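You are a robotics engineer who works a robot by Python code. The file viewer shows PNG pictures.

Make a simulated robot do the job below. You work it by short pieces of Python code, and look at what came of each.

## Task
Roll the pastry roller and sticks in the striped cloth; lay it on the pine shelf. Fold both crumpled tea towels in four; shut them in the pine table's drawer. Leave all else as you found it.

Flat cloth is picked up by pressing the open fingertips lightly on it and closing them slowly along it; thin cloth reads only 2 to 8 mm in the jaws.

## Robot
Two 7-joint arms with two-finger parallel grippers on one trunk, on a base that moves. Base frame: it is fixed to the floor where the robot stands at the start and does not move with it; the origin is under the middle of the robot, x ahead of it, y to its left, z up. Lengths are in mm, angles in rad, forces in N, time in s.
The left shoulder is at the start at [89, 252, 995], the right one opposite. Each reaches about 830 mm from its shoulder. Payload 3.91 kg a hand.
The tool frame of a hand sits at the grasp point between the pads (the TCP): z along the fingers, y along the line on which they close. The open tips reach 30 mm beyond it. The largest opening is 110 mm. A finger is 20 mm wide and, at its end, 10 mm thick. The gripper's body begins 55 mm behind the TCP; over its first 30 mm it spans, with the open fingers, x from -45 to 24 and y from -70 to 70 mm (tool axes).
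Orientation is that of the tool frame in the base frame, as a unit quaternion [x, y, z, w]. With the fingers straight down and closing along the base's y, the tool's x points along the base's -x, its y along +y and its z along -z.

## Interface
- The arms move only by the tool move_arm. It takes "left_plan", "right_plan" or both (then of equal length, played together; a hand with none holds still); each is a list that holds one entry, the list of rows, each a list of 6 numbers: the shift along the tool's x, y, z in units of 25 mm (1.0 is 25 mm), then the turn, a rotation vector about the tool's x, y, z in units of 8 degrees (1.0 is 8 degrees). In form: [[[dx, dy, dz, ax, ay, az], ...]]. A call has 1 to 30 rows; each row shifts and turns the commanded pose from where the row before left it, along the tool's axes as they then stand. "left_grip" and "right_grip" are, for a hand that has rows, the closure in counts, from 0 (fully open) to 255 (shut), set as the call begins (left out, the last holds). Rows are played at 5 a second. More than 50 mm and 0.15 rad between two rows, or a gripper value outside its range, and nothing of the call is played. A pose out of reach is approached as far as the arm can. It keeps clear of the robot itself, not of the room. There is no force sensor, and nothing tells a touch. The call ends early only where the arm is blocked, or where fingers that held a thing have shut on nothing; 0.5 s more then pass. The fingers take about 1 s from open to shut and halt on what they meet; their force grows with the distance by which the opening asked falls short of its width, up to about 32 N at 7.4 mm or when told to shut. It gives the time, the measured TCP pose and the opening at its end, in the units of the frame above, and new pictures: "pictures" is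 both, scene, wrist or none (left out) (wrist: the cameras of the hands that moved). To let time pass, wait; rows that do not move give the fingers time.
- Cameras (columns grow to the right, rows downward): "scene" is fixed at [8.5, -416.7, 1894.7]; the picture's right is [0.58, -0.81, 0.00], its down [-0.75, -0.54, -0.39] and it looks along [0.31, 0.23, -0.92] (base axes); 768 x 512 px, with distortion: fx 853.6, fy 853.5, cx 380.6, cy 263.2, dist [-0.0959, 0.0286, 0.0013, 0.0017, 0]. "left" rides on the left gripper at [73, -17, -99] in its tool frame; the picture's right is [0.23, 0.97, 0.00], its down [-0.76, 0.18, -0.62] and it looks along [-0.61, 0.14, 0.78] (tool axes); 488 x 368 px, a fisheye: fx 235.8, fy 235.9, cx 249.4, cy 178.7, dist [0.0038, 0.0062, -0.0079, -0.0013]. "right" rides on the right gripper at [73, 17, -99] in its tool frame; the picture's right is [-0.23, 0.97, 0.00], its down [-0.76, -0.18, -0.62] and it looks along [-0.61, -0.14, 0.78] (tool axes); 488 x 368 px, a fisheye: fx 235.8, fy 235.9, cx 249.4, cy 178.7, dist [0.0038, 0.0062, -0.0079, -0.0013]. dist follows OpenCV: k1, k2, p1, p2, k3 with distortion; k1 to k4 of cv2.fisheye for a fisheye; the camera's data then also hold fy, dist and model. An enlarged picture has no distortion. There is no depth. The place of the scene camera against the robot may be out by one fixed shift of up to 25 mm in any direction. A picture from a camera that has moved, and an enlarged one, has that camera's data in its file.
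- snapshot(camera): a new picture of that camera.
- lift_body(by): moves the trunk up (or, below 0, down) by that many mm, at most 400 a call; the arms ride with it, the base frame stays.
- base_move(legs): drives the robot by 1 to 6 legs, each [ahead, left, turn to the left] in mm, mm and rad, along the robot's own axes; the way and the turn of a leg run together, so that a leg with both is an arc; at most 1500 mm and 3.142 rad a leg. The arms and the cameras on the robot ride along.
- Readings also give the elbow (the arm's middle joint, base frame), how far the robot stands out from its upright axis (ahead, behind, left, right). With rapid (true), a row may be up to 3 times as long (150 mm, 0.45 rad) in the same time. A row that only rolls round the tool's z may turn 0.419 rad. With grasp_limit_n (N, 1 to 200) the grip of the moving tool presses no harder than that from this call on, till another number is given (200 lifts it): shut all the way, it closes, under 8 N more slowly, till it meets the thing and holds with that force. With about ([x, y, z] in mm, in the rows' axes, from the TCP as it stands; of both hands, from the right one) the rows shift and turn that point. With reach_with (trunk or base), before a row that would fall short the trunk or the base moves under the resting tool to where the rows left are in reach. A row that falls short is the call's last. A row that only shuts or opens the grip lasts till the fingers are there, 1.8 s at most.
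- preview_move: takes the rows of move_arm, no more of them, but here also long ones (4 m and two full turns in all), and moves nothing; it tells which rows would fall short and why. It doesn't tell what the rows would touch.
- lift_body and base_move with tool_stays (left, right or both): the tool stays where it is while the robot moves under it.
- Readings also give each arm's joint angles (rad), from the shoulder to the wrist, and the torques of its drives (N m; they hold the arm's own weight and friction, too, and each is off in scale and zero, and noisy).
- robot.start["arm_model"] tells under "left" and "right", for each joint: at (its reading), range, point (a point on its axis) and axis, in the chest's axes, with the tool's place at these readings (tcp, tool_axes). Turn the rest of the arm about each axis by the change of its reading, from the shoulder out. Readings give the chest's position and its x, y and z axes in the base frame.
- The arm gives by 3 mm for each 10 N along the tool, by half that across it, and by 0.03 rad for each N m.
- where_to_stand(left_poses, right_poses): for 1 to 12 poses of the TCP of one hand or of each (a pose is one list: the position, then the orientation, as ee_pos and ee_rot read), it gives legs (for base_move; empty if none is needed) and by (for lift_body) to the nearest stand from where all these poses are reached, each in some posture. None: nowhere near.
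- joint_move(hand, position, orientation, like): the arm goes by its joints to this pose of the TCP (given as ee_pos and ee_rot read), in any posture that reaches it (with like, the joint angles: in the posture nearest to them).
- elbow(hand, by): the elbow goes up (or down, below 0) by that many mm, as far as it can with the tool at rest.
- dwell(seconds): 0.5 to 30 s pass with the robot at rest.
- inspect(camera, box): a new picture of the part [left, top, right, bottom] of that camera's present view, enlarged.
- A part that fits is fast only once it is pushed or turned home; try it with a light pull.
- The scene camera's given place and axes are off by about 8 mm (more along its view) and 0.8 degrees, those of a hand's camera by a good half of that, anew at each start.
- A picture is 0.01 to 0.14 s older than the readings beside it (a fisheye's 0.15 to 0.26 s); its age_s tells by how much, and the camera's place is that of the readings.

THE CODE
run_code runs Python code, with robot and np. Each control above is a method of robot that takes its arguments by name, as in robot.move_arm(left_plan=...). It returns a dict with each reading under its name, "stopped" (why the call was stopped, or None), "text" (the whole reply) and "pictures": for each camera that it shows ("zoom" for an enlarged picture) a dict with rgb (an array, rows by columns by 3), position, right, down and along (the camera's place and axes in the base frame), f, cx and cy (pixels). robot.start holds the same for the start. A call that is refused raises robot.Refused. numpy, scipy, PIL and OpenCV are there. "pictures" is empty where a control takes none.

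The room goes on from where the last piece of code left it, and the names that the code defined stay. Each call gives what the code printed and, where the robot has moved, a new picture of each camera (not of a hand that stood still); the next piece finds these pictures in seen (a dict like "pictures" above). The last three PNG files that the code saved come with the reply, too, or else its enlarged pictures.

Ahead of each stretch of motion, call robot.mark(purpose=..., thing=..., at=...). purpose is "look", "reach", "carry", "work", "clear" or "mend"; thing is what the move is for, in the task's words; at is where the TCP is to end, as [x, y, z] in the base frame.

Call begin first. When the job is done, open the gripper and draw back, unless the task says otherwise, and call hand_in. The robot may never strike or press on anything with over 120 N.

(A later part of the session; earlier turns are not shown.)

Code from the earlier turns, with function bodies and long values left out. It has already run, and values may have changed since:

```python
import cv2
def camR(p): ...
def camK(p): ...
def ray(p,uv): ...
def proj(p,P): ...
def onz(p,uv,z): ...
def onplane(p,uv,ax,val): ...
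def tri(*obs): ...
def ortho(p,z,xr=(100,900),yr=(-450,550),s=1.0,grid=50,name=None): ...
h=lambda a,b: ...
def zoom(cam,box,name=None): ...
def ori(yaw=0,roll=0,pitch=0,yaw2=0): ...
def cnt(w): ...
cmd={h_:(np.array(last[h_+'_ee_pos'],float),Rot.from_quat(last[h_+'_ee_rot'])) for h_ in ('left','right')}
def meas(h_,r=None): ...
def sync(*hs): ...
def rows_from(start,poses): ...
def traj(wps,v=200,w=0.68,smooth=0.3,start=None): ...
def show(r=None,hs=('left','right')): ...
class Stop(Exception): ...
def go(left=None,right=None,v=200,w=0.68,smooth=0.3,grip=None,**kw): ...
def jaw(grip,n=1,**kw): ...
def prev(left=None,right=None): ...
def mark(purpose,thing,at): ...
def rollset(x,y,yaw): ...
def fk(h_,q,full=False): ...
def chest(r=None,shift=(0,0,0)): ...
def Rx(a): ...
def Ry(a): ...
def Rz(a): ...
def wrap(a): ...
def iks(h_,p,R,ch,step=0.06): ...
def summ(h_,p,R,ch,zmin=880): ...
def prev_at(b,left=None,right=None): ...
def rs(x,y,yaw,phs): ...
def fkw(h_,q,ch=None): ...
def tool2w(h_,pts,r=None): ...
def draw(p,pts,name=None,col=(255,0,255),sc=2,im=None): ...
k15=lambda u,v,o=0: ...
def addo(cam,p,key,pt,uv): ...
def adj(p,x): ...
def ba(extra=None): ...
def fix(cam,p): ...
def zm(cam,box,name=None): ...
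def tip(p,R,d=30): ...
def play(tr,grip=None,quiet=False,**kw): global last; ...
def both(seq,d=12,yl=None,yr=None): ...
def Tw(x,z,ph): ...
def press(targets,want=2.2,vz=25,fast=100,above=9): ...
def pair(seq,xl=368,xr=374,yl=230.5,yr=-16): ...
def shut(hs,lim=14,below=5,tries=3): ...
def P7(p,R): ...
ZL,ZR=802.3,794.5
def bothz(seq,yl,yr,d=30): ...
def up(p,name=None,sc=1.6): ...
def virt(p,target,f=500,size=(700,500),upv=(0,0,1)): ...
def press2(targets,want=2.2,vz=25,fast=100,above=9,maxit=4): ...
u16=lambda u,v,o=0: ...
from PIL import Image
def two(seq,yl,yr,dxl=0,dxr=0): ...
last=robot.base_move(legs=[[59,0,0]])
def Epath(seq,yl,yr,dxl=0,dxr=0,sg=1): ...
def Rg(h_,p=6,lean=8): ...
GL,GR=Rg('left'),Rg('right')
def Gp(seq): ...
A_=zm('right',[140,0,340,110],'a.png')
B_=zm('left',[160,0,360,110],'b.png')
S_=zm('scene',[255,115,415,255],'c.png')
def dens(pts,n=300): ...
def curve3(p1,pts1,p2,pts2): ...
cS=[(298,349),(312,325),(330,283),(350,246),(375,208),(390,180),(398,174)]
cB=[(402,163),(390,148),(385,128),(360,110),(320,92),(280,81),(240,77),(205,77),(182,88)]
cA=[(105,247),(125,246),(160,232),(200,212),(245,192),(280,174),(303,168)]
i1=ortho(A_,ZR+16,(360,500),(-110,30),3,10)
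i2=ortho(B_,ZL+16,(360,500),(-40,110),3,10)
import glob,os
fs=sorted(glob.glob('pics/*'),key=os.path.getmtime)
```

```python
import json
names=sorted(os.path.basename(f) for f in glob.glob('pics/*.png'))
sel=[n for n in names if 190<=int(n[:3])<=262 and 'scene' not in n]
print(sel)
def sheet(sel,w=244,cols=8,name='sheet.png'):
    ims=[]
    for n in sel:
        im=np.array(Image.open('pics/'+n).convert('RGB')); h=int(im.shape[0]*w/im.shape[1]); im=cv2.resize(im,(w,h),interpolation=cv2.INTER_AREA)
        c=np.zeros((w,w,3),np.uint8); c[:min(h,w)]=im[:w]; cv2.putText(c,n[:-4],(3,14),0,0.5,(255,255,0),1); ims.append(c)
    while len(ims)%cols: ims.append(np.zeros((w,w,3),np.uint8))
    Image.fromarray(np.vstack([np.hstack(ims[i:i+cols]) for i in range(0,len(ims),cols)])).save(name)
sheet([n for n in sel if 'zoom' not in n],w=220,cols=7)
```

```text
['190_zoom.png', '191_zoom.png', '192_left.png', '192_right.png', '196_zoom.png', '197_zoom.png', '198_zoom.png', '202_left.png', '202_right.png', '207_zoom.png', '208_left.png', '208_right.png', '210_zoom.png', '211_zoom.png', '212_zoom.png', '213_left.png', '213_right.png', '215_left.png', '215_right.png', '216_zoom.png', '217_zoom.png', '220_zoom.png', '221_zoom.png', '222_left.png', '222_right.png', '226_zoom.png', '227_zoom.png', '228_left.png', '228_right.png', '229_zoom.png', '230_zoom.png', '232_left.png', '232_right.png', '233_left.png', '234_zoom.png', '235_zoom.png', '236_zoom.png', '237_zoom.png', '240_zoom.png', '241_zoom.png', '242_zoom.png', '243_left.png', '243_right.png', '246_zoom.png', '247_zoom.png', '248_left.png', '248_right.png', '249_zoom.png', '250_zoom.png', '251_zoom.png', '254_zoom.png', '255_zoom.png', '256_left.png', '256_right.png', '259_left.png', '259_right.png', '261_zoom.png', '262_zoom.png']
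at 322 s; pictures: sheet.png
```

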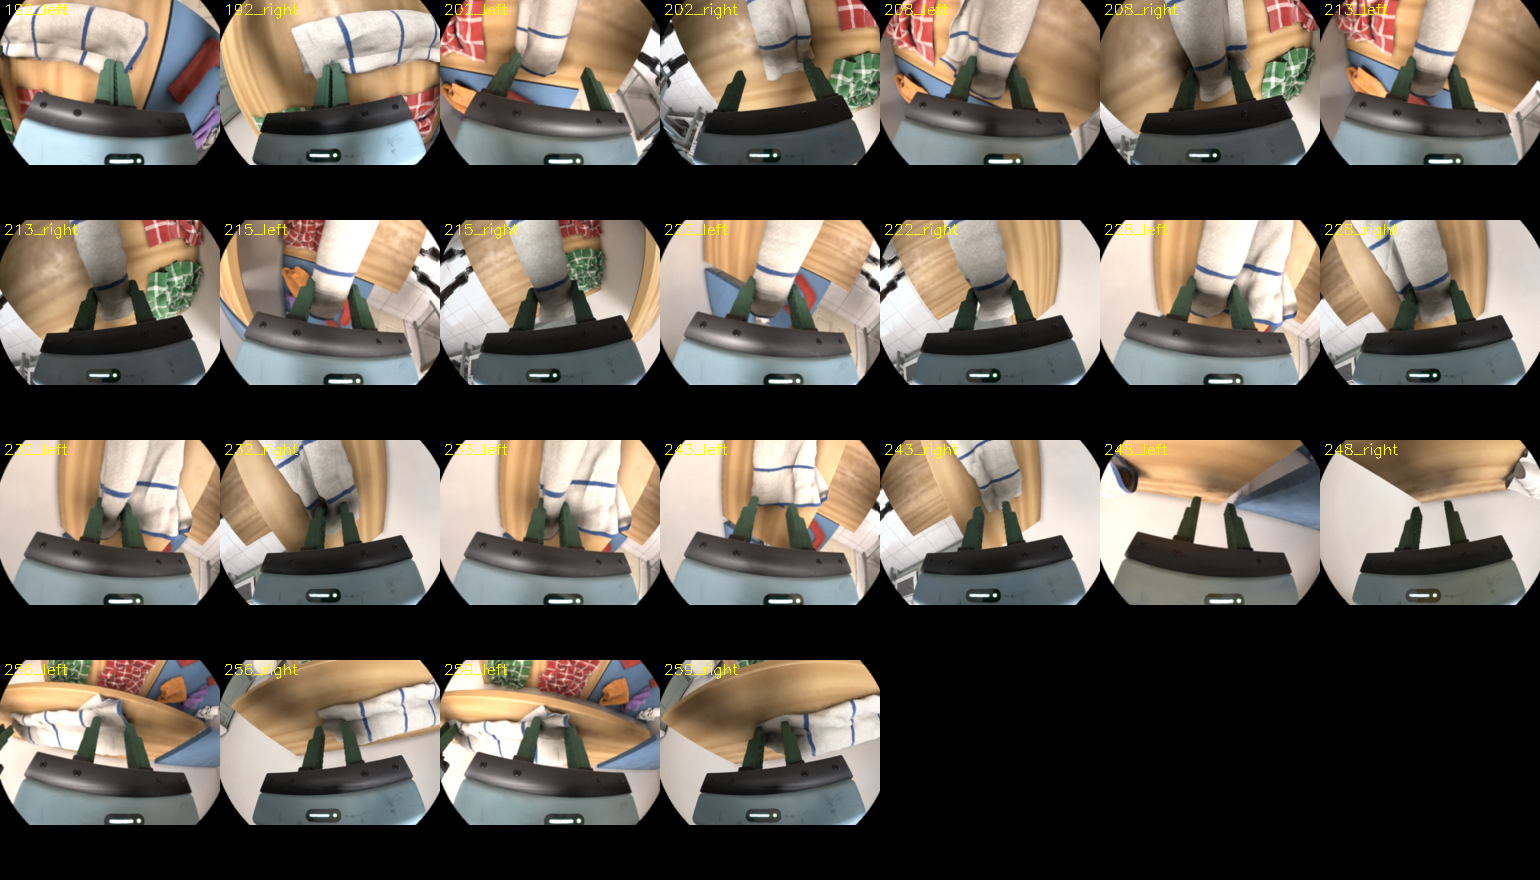

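```python
ims=[]
for side in ('left','right'):
    row=[]
    for k in (208,213,215,222,228):
        im=np.array(Image.open('pics/%d_%s.png'%(k,side)).convert('RGB'))[40:250,150:350]
        row.append(cv2.resize(im,None,fx=1.6,fy=1.6,interpolation=cv2.INTER_CUBIC))
    ims.append(np.hstack(row))
Image.fromarray(np.vstack(ims)).save('sheet.png')
sheet(['207_zoom.png','210_zoom.png','211_zoom.png','212_zoom.png','216_zoom.png','217_zoom.png','220_zoom.png','221_zoom.png'],w=400,cols=4,name='sheet2.png')
```

```text
at 322 s; pictures: sheet.png, sheet2.png
```

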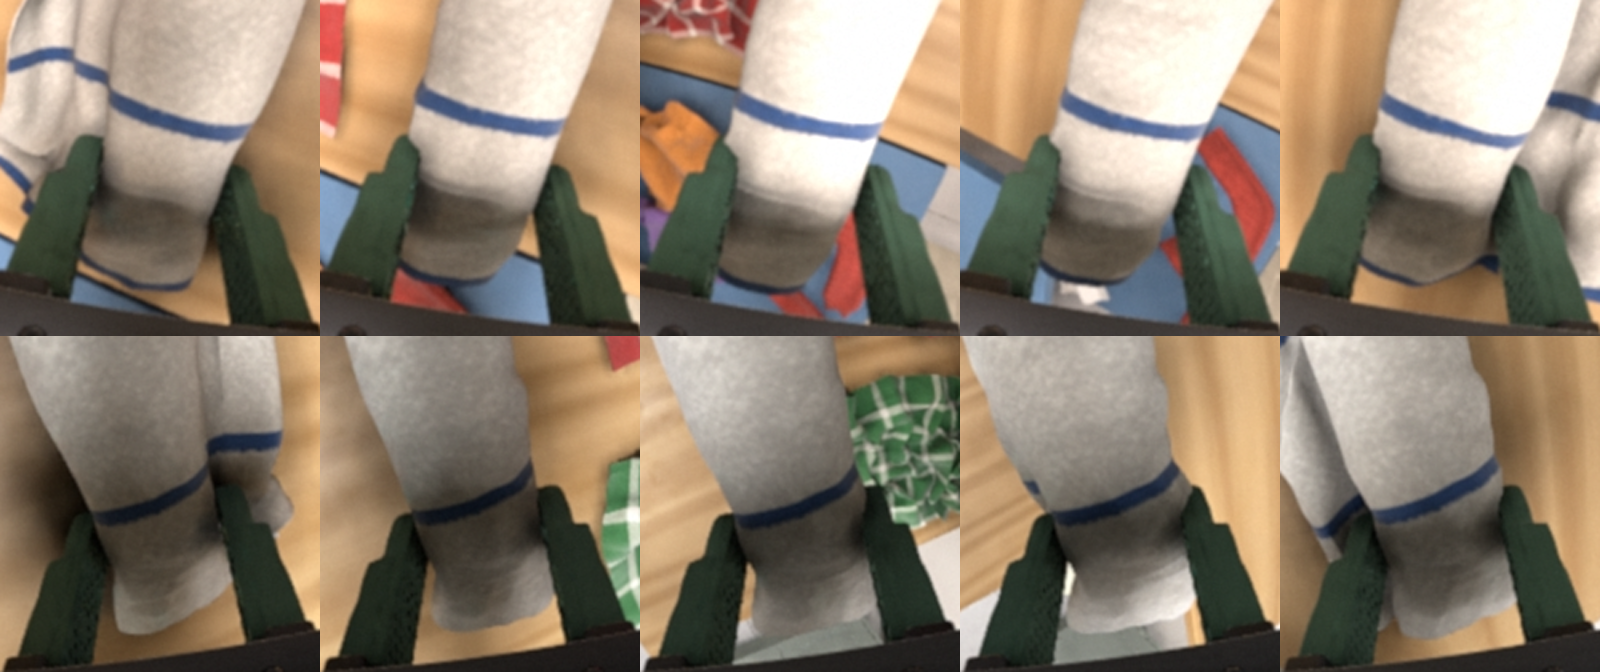

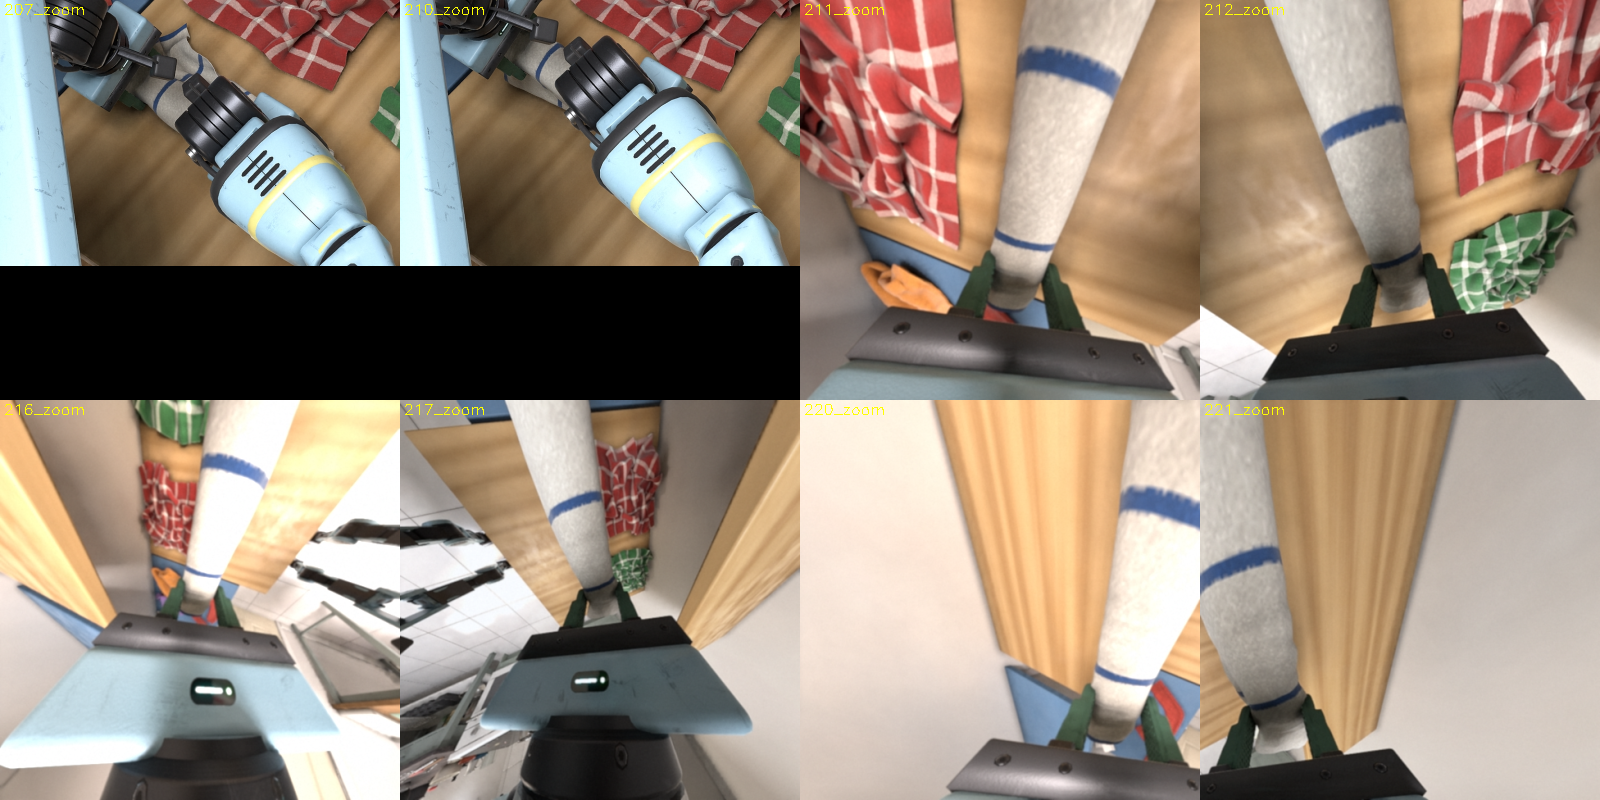

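```python
sync()
mark('mend','rolled striped cloth',tip((428,86,ZL+8),GL)[0])
go(left=[tip((429,86,ZL+55),GL)],right=[tip((420,-106,ZR+55),GR)],v=12,smooth=0.1,grip={'left':88,'right':88},quiet=True)
print(last['left_width'],last['right_width'])
if min(last['left_width'],last['right_width'])<85: jaw({'left':88,'right':88},quiet=True)
go(left=[tip((429,86,ZL+20),GL),tip((429,86,ZL+8),GL)],right=[tip((420,-106,ZR+21),GR),tip((420,-106,ZR+8.3),GR)],v=[80,30],smooth=0.25)
go(left=[(cmd['left'][0]+[0,0,-1.3],None)],right=[(cmd['right'][0]+[0,0,-1.3],None)],v=2,smooth=0.1,grip={'left':0,'right':0},grasp_limit_n=7,quiet=True)
print(last['left_width'],last['right_width'])
jaw({'left':0,'right':0},grasp_limit_n=7,quiet=True)
print(last['left_width'],last['right_width'])
jaw({'left':0,'right':0},n=4,grasp_limit_n=200)
S0=zm('scene',[230,90,450,270],'c.png')
A0=zm('right',[130,60,370,250],'a.png')
B0=zm('left',[130,60,370,250],'b.png')
```

```text
87.8 87.8
  left: pos [425.6  90.7 839.7] err [-0.3  0.5 -0.1] rot err [ 0.3 -0.1  0.2] w 87.8 elbow [356.1, 363.0, 1204.0]
     q [1.796, 0.407, -2.185, 1.826, -1.906, 0.838, -0.01] tq [17.15, 0.22, 7.58, 1.36, -0.19, -0.19, 0.01]
  right: pos [ 416.8 -110.1  832.5] err [-0.1  0.1  0.2] rot err [0.2 0.1 0.1] w 87.8 elbow [343.2, -391.1, 1186.0]
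     q [1.73, 0.513, -2.131, 1.874, -1.977, 0.878, -0.044] tq [15.77, 0.12, 7.83, 0.06, -0.03, -0.07, -0.07]
  t 325.1 stopped None chest [22.9, 1.2, 1235.2] base [17.3, 2.7, 0.005]
45.8 46.4
45.8 46.6
  left: pos [414.9  89.7 838.3] err [-11.   -0.5  -0.2] rot err [-0.1  0.9 -0.2] w 44.1 elbow [354.9, 365.0, 1202.1]
     q [1.789, 0.412, -2.185, 1.836, -1.894, 0.833, -0.019] tq [24.42, 3.62, 10.21, -7.1, -2.96, -0.02, 0.03]
  right: pos [ 406.1 -110.   830.9] err [-10.8   0.2  -0.1] rot err [-0.1  1.1  0.4] w 45.1 elbow [343.1, -391.0, 1184.0]
     q [1.724, 0.513, -2.135, 1.881, -1.967, 0.883, -0.047] tq [23.37, 3.64, 12.02, -7.74, -3.26, -0.07, 0.14]
  t 330.7 stopped None chest [18.6, 1.1, 1235.1] base [17.2, 2.7, 0.005]
at 331 s; pictures: scene, right, left, c.png, a.png, b.png
```

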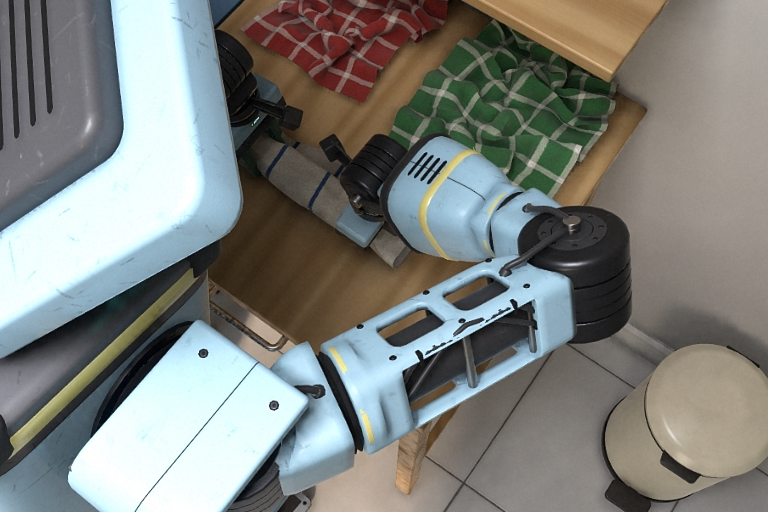

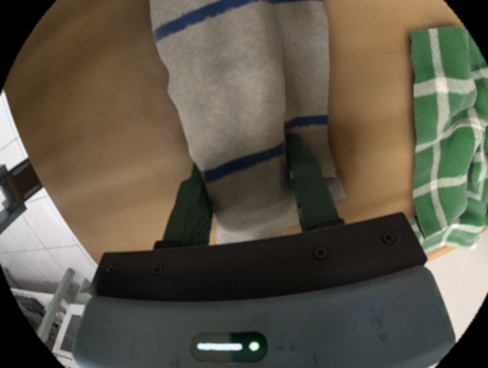

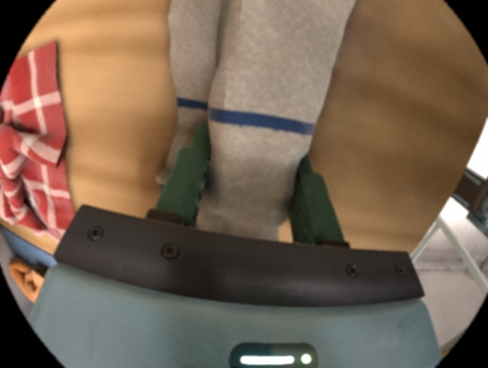

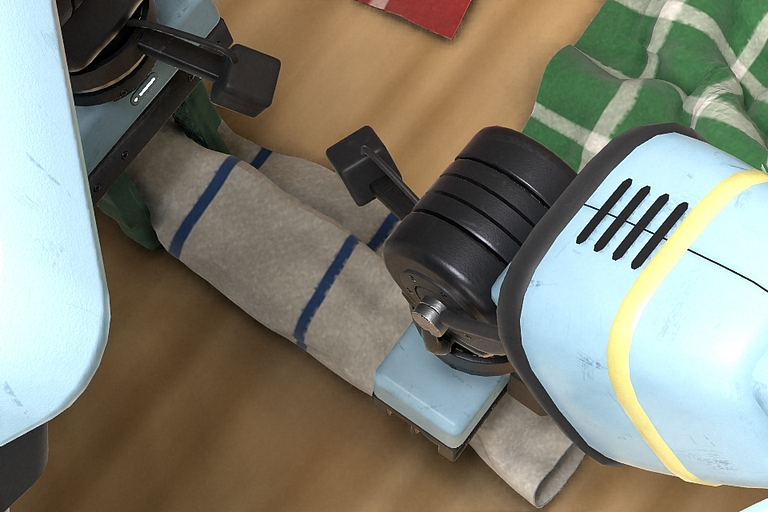

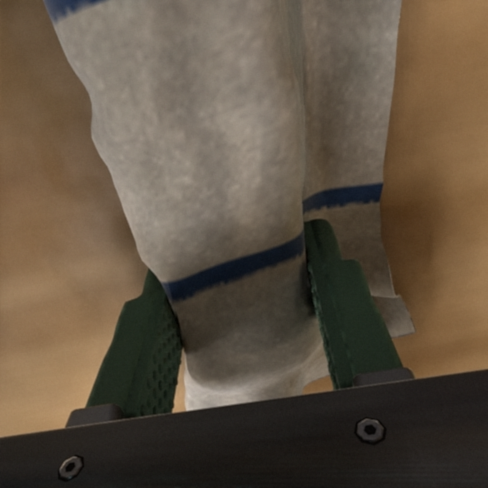

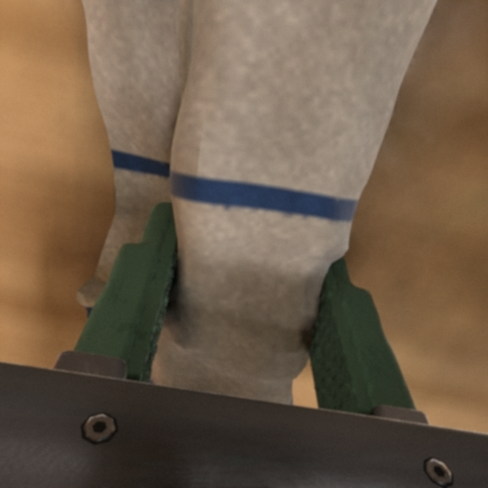

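```python
B_=zm('left',[160,0,380,130],'b.png')
A_=zm('right',[120,0,340,130],'a.png')
S_=zm('scene',[245,115,415,275],'c.png')
```

```text
at 334 s; pictures: b.png, a.png, c.png
```

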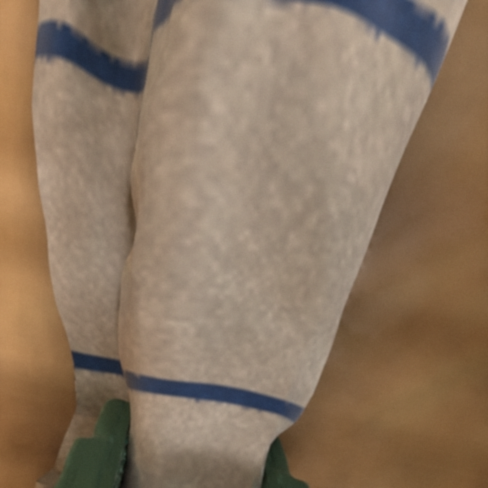

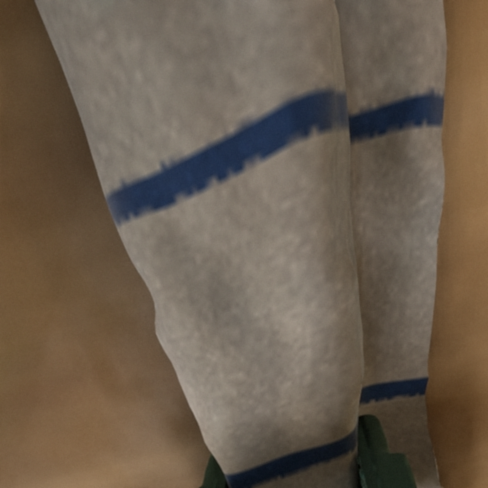

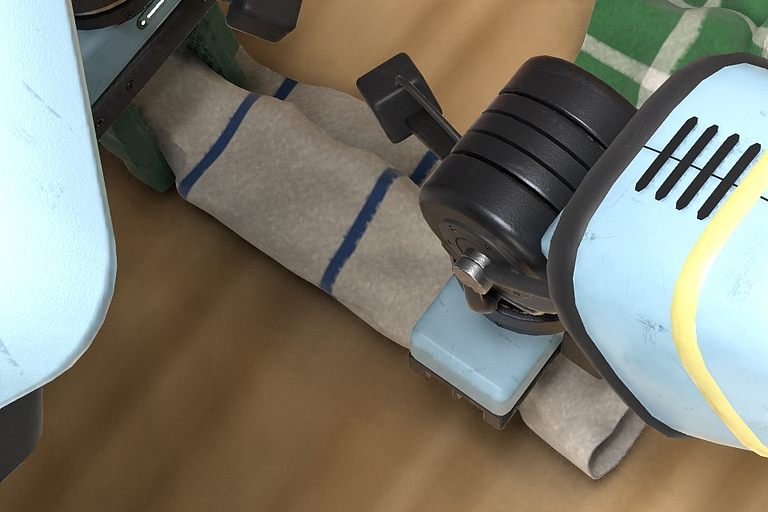

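```python
jaw({'left':0,'right':0},n=3,grasp_limit_n=20)
A0=zm('right',[130,60,370,250]); B0=zm('left',[130,60,370,250]); S0=zm('scene',[230,100,430,280])
mark('carry','rolled striped cloth',Gp([(625,388)])[0][0][0])
def lift2(dz,v=6,dx=0):
    return go(left=[(cmd['left'][0]+[dx,0,dz],None)],right=[(cmd['right'][0]+[dx,0,dz],None)],v=v,smooth=0.2)
lift2(7)
A1=zm('right',[130,60,370,250]); B1=zm('left',[130,60,370,250]); S1=zm('scene',[230,100,430,280])
Image.fromarray(np.vstack([np.hstack([B0['rgb'],A0['rgb']]),np.hstack([B1['rgb'],A1['rgb']])])).save('a.png')
Image.fromarray(np.vstack([S0['rgb'],S1['rgb']])).save('c.png')
```

```text
left: pos [425.2  89.4 838.7] err [-0.7 -0.8  0.2] rot err [-0.  -0.1 -0.1] w 44.3 elbow [355.1, 363.8, 1203.1]
     q [1.791, 0.408, -2.183, 1.826, -1.913, 0.831, -0.012] tq [17.58, 2.92, 6.14, 0.88, -0.15, 0.48, 0.26]
  right: pos [ 417.6 -110.   831.1] err [0.7 0.2 0.1] rot err [ 0.1 -0.   0.3] w 44.7 elbow [343.1, -391.0, 1185.0]
     q [1.726, 0.513, -2.129, 1.869, -1.979, 0.876, -0.051] tq [15.51, 1.8, 7.16, -0.31, 0.0, 0.51, 0.04]
  t 336.7 stopped None chest [22.8, 1.1, 1235.3] base [17.3, 2.7, 0.005]
  left: pos [425.7  90.  845. ] err [-0.2 -0.2 -0.5] rot err [ 0.  -0.2 -0.1] w 44.3 elbow [354.9, 366.1, 1206.8]
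     q [1.803, 0.414, -2.178, 1.838, -1.902, 0.843, -0.014] tq [18.26, 0.83, 7.57, 1.09, -0.07, 0.14, 0.22]
  right: pos [ 417.5 -109.3  837.2] err [ 0.6  0.9 -0.8] rot err [0.  0.  0.3] w 44.7 elbow [343.1, -391.9, 1187.8]
     q [1.737, 0.517, -2.124, 1.881, -1.969, 0.887, -0.051] tq [15.94, 1.55, 7.79, 0.11, 0.03, 0.16, 0.06]
  t 338.6 stopped None chest [22.9, 1.2, 1235.3] base [17.3, 2.7, 0.005]
at 339 s; pictures: scene, right, left, a.png, c.png
```

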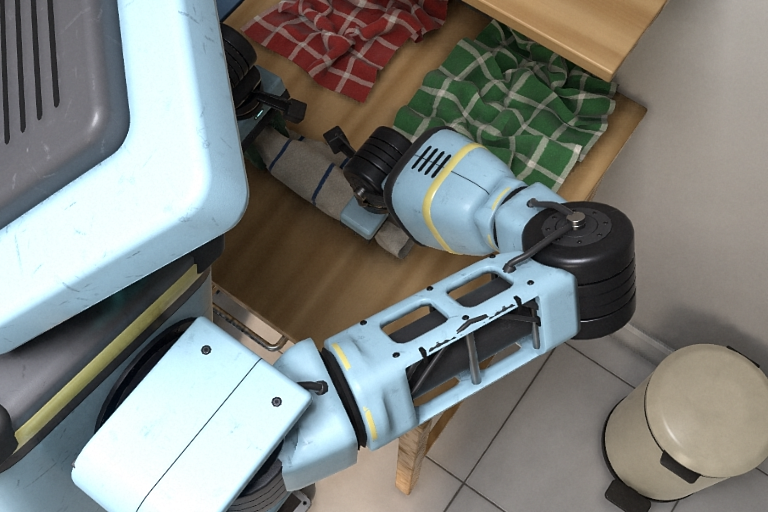

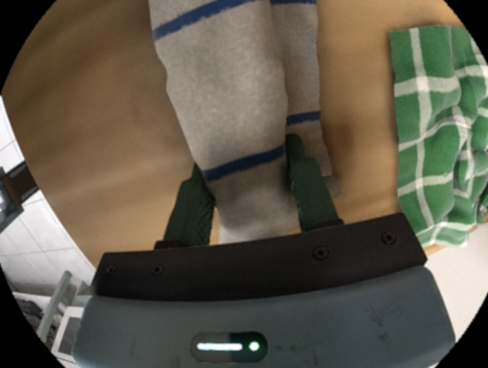

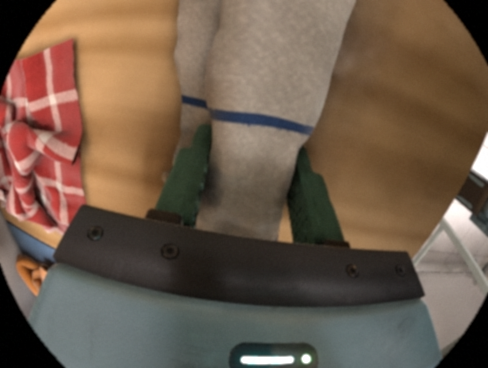

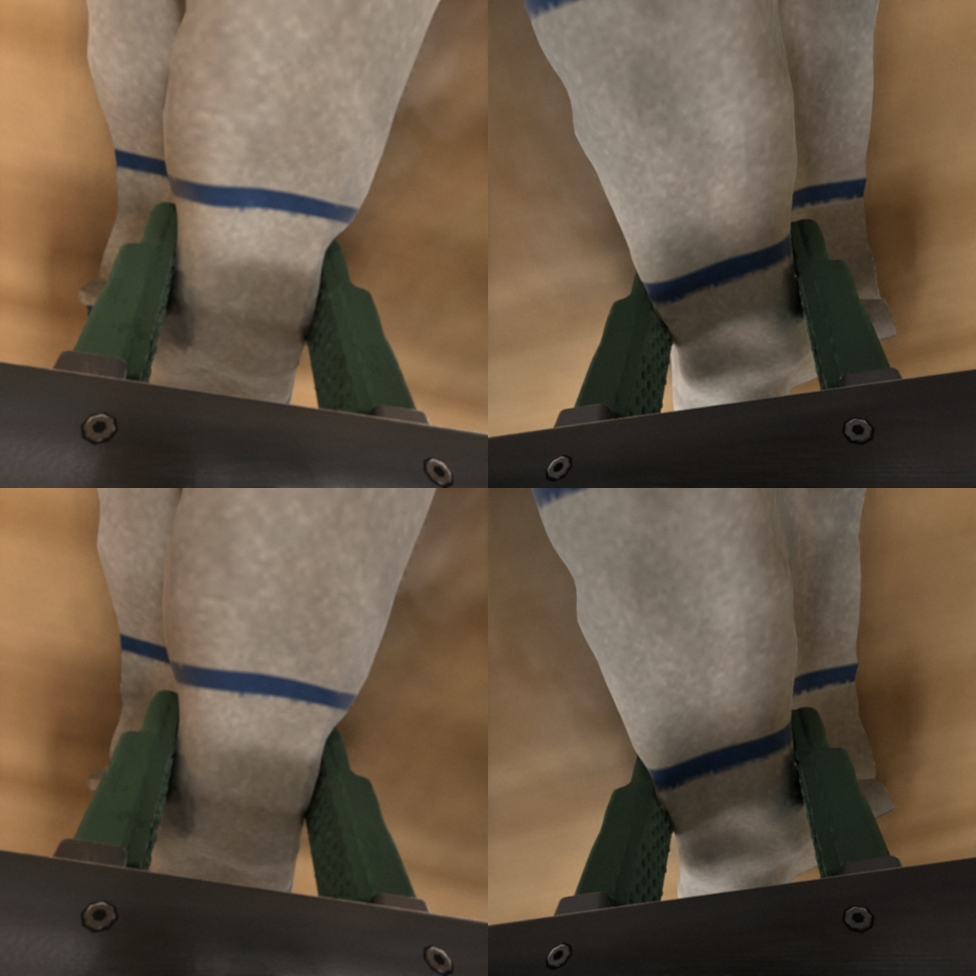

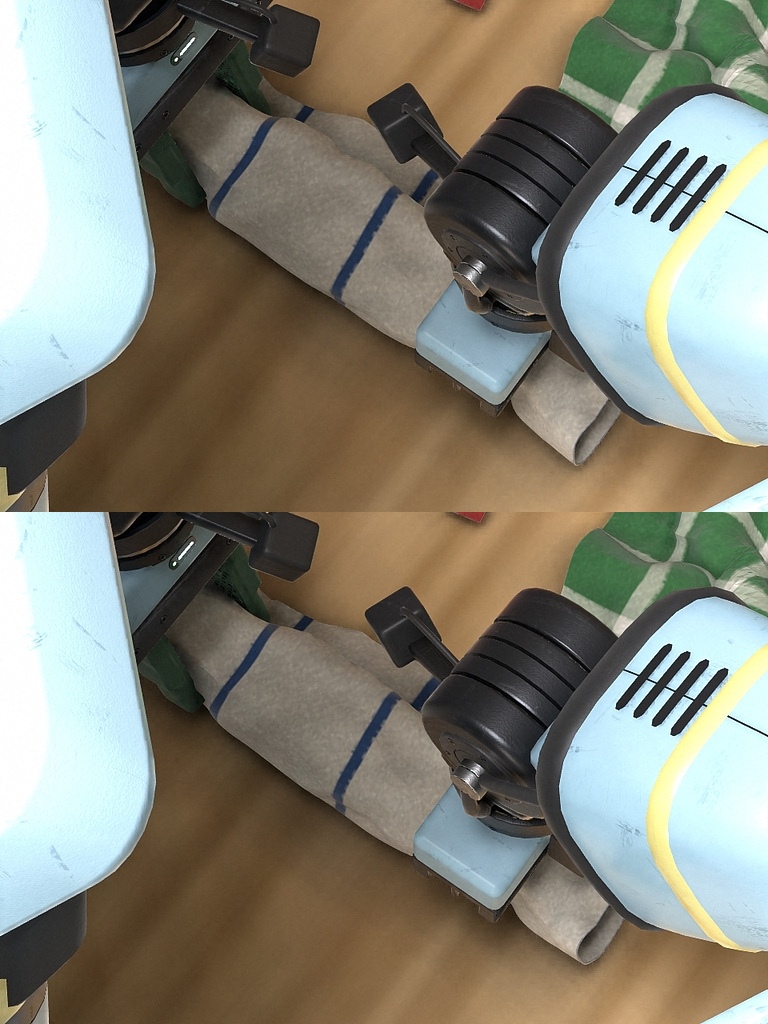

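```python
lift2(7,v=8)
if min(last['left_width'],last['right_width'])>43.5:
    lift2(8,v=10)
A1=zm('right',[130,60,370,250]); B1=zm('left',[130,60,370,250]); S1=zm('scene',[230,100,430,280],'c.png')
Image.fromarray(np.vstack([np.hstack([B0['rgb'],A0['rgb']]),np.hstack([B1['rgb'],A1['rgb']])])).save('a.png')
```

```text
left: pos [425.5  89.6 851.6] err [-0.4 -0.6 -0.9] rot err [-0.  -0.1 -0.1] w 44.3 elbow [355.0, 368.0, 1210.0]
     q [1.819, 0.421, -2.171, 1.852, -1.892, 0.852, -0.017] tq [18.22, 1.4, 7.98, 0.95, -0.07, 0.02, 0.25]
  right: pos [ 417.2 -109.5  844.6] err [ 0.3  0.7 -0.4] rot err [ 0.1 -0.   0.3] w 44.5 elbow [343.8, -392.1, 1196.0]
     q [1.768, 0.517, -2.138, 1.899, -1.955, 0.883, -0.04] tq [15.9, 1.1, 7.89, 0.11, 0.1, 0.15, -0.01]
  t 340.4 stopped None chest [23.2, 1.2, 1234.8] base [17.3, 2.7, 0.005]
  left: pos [425.6  89.7 860.5] err [-0.3 -0.5 -0. ] rot err [-0.  -0.1 -0.1] w 44.1 elbow [354.2, 370.1, 1216.2]
     q [1.834, 0.429, -2.162, 1.868, -1.878, 0.862, -0.023] tq [18.08, 1.83, 7.76, 0.52, -0.13, 0.19, 0.23]
  right: pos [ 417.4 -109.4  852.9] err [ 0.5  0.8 -0.1] rot err [ 0.1 -0.   0.2] w 44.5 elbow [344.1, -394.2, 1201.2]
     q [1.784, 0.524, -2.129, 1.916, -1.941, 0.895, -0.042] tq [16.01, 1.58, 7.79, 0.21, -0.09, 0.39, 0.05]
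  t 341.9 stopped None chest [23.4, 1.1, 1234.7] base [17.3, 2.7, 0.005]
at 342 s; pictures: scene, right, left, c.png, a.png
```

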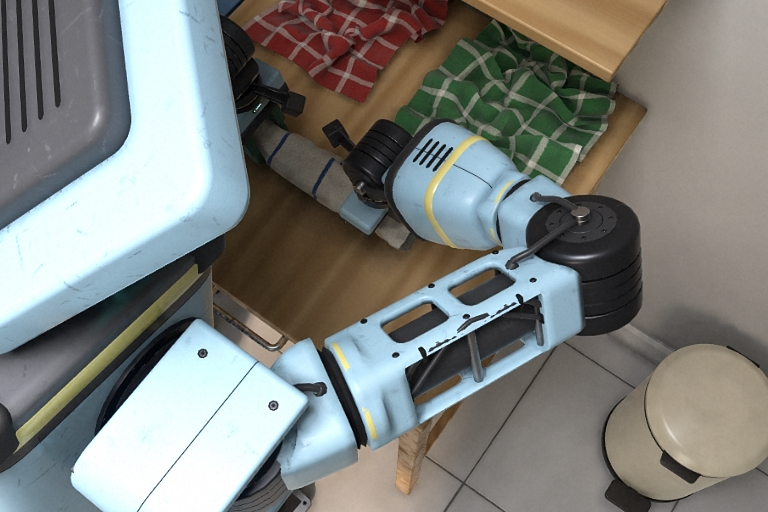

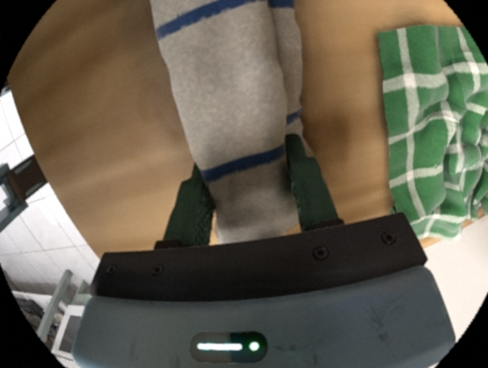

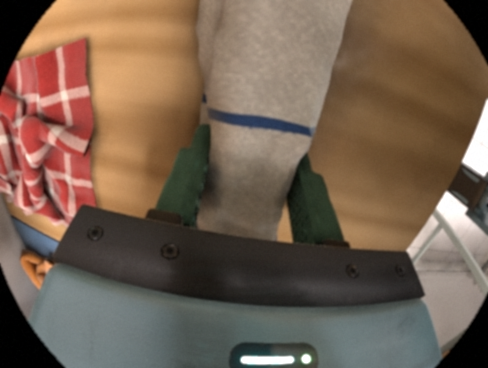

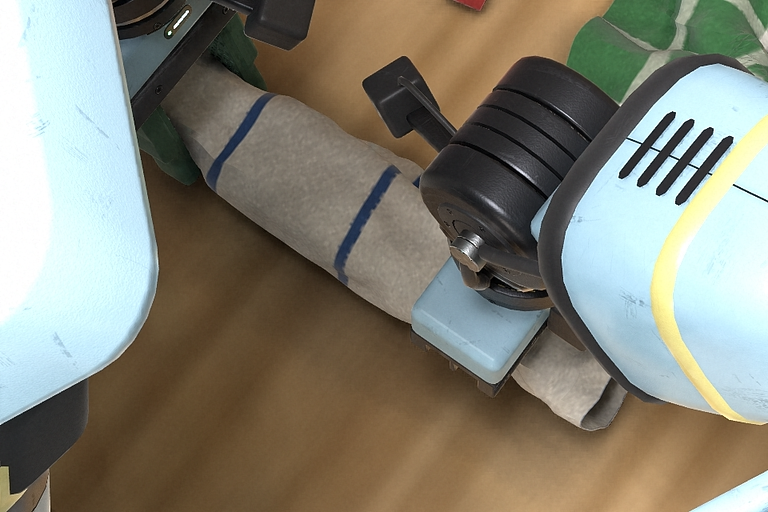

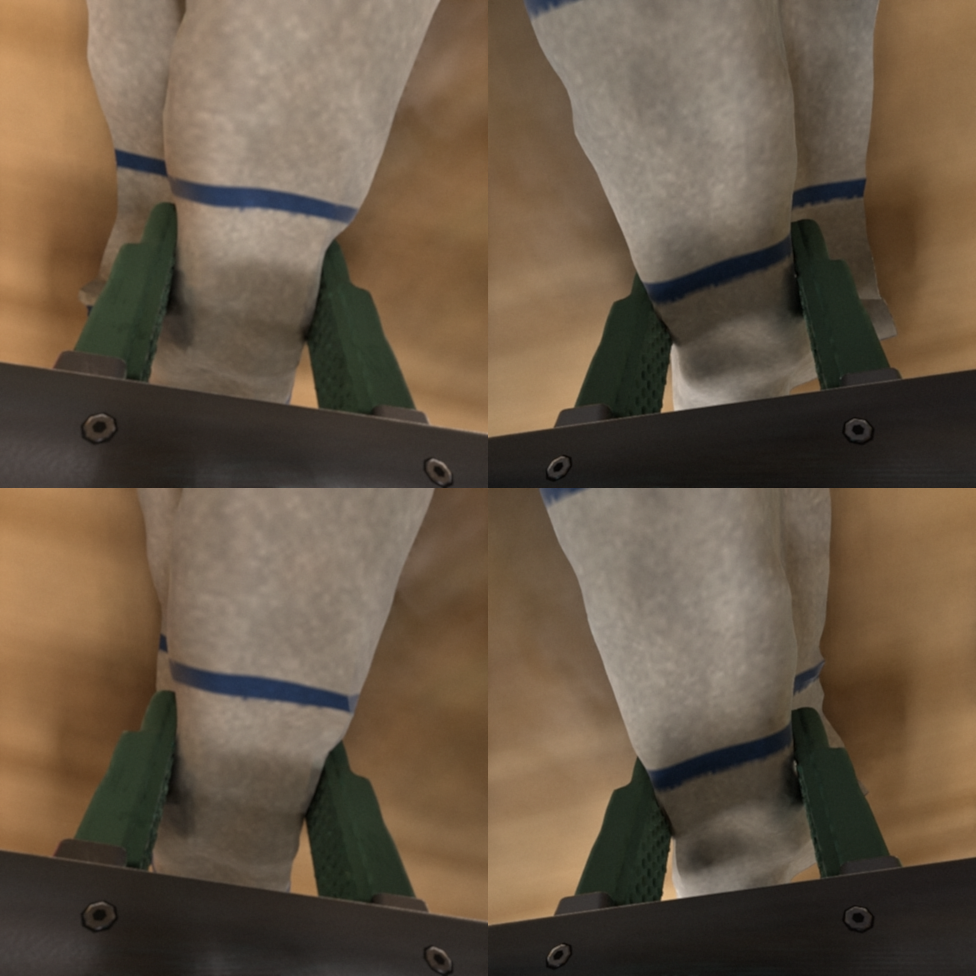

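```python
lift2(43,v=30)
A1=zm('right',[130,60,370,250]); B1=zm('left',[130,60,370,250]); S1=zm('scene',[230,90,430,270],'c.png')
S2=zm('scene',[365,200,445,270],'d.png')
Image.fromarray(np.vstack([np.hstack([B0['rgb'],A0['rgb']]),np.hstack([B1['rgb'],A1['rgb']])])).save('a.png')
```

```text
left: pos [425.6  89.6 903.1] err [-0.3 -0.6 -0.4] rot err [-0.2 -0.1 -0.2] w 44.1 elbow [350.9, 378.0, 1244.9]
     q [1.93, 0.457, -2.135, 1.937, -1.792, 0.906, -0.038] tq [18.07, 2.14, 7.55, 0.23, -0.24, 0.31, 0.27]
  right: pos [ 418.  -109.2  895.3] err [ 1.1  1.  -0.7] rot err [ 0.1 -0.   0.3] w 44.5 elbow [341.0, -403.9, 1224.9]
     q [1.864, 0.559, -2.087, 1.986, -1.862, 0.956, -0.061] tq [16.13, 1.74, 7.98, -0.21, 0.03, 0.48, 0.07]
  t 344.1 stopped None chest [23.7, 1.1, 1234.2] base [17.3, 2.7, 0.005]
at 344 s; pictures: scene, right, left, c.png, d.png, a.png
```

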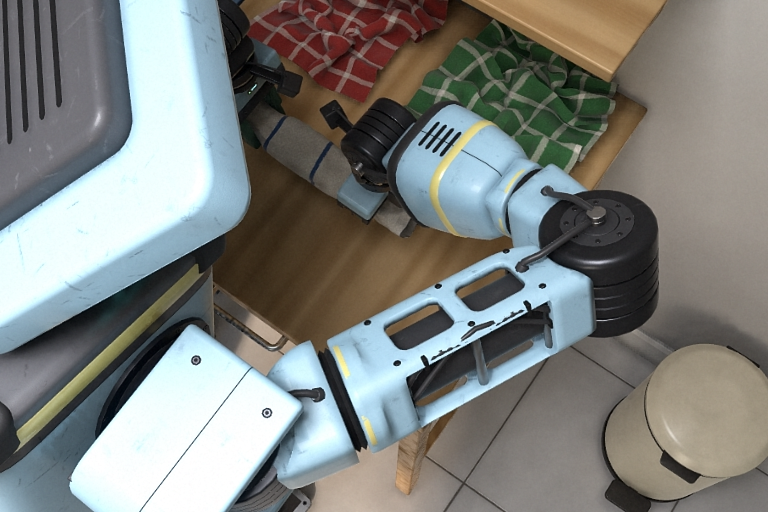

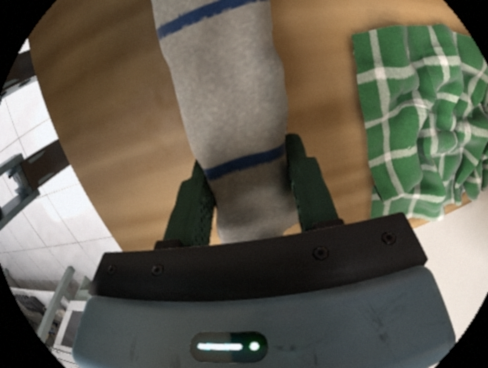

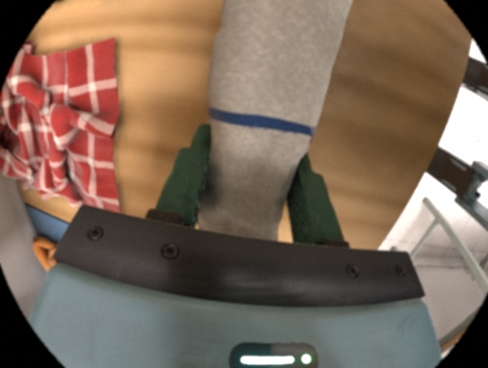

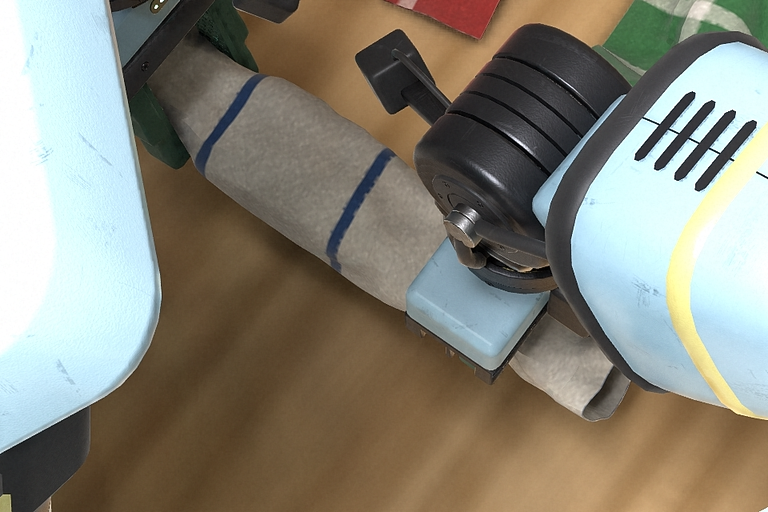

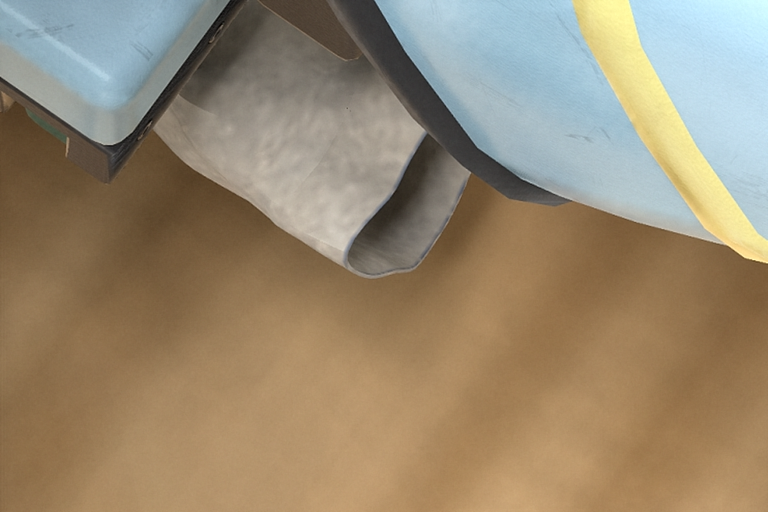

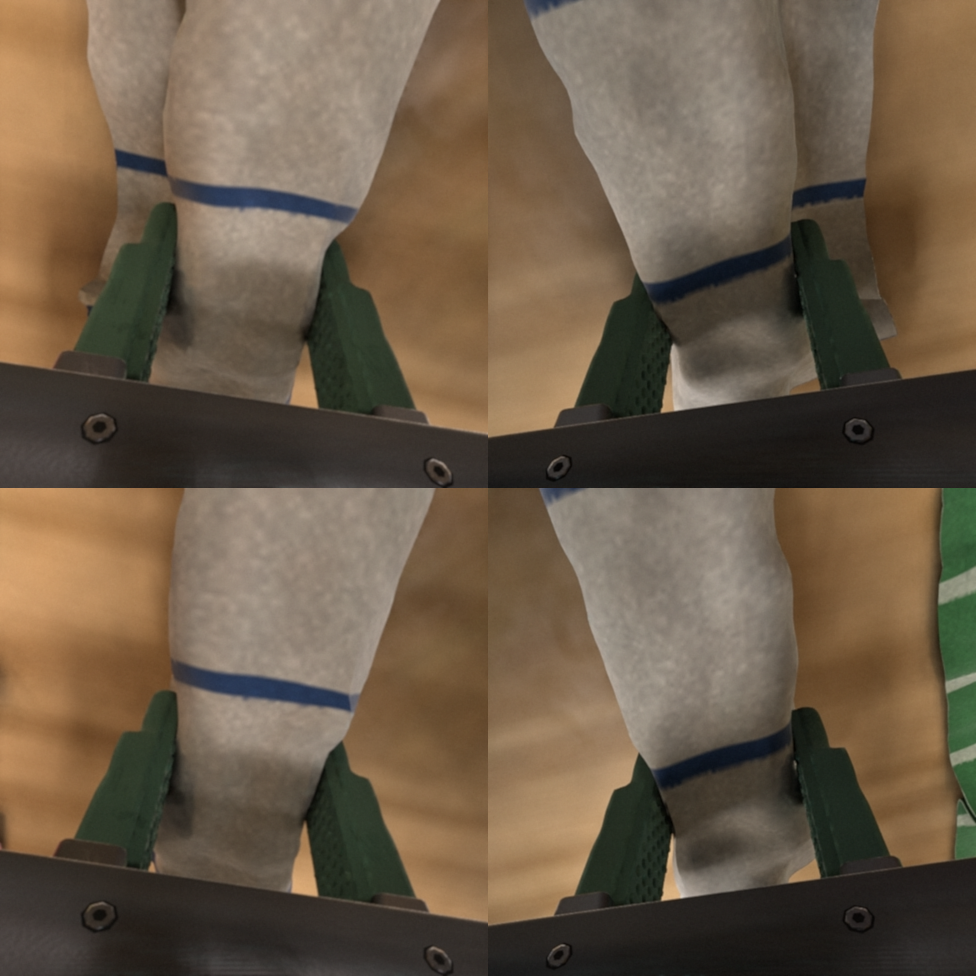

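```python
L0=cmd['left'][0]-[429,0,65]; Rr0=cmd['right'][0]-[429,0,65]
def Gp(seq):
    L=[];R_=[]
    for x,h in seq:
        k=np.clip((h-65)/323.,0,1)
        L.append((L0+[x,0,h+k*3.0],GL)); R_.append((Rr0+[x+k*5,0,h-k*0.5],GR))
    return L,R_
Lw,Rw=Gp([(429,110),(432,340),(455,440),(520,455),(590,432)])
prev(Lw+Gp([(630,388)])[0],Rw+Gp([(630,388)])[1])
mark('carry','rolled striped cloth',Gp([(625,388)])[0][0][0])
go(left=Lw,right=Rw,v=[70,140,120,100,80],smooth=0.5)
A1=zm('right',[60,0,420,250],'a.png'); B1=zm('left',[70,0,430,250],'b.png')
```

```text
every row is in reach
  left: pos [ 587.3   90.4 1272.5] err [ 0.4  0.2 -1. ] rot err [ 0.2  0.3 -0.5] w 44.1 elbow [335.0, 301.9, 1383.1]
     q [2.327, 0.232, -1.752, 0.995, -1.098, 1.618, -0.82] tq [21.29, 0.83, 7.43, -2.67, -0.18, -0.78, 0.36]
  right: pos [ 584.5 -109.5 1262.2] err [ 1.6  0.7 -0.3] rot err [-0.2 -0.2 -0.2] w 44.5 elbow [335.0, -327.9, 1374.0]
     q [2.304, 0.325, -1.719, 1.103, -1.15, 1.607, -0.782] tq [19.19, -0.02, 8.23, -2.66, 0.46, -0.13, -0.08]
  t 350.2 stopped None chest [23.8, 1.1, 1234.3] base [17.3, 2.7, 0.005]
at 350 s; pictures: scene, right, left, a.png, b.png
```

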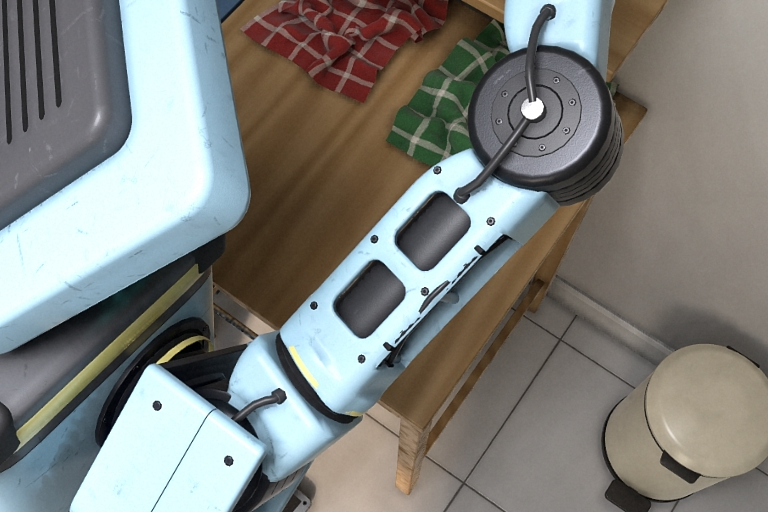

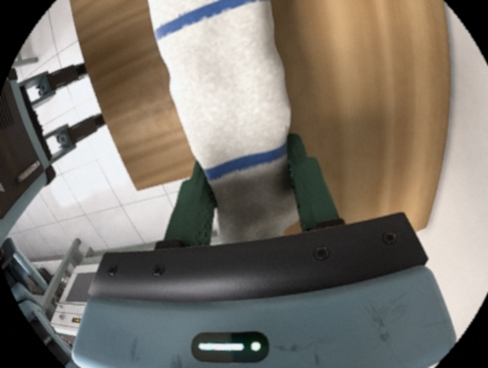

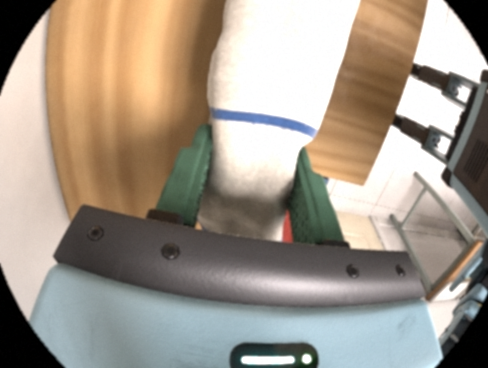

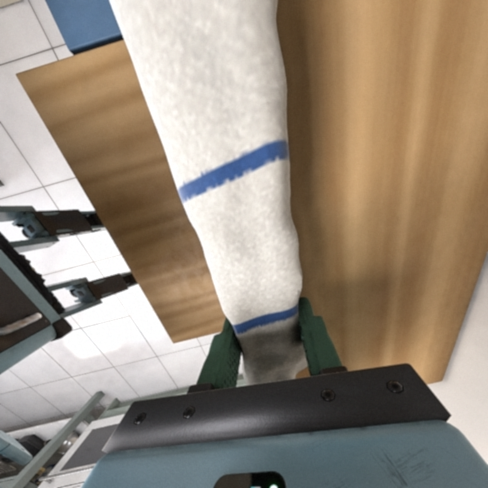

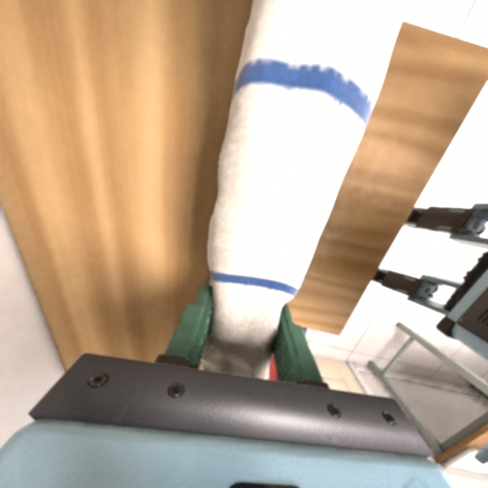

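```python
Lw,Rw=Gp([(594,388+26),(622,388+13),(631,388+7),(632,388+3)])
prev(Lw,Rw)
go(left=Lw,right=Rw,v=[45,40,25,12],smooth=0.3)
A1=zm('right',[60,0,420,250],'a.png'); B1=zm('left',[70,0,430,250],'b.png')
```

```text
every row is in reach
  left: pos [ 625.9   90.2 1237.1] err [-3.   0.   4.6] rot err [ 0.1  0.4 -0.3] w 44.1 elbow [350.8, 269.1, 1354.2]
     q [2.227, 0.133, -1.77, 0.763, -1.134, 1.604, -0.951] tq [15.65, 0.3, 3.38, -1.65, -0.54, -0.76, 0.14]
  right: pos [ 623.2 -109.1 1226.5] err [-1.7  1.1  5. ] rot err [-0.1  0.1 -0.2] w 44.5 elbow [351.9, -298.1, 1348.0]
     q [2.21, 0.232, -1.733, 0.892, -1.19, 1.585, -0.909] tq [14.62, -1.36, 4.66, -2.04, 0.13, -0.24, -0.13]
  t 355.4 stopped None chest [20.8, 0.8, 1234.3] base [17.3, 2.7, 0.005]
at 356 s; pictures: scene, right, left, a.png, b.png
```

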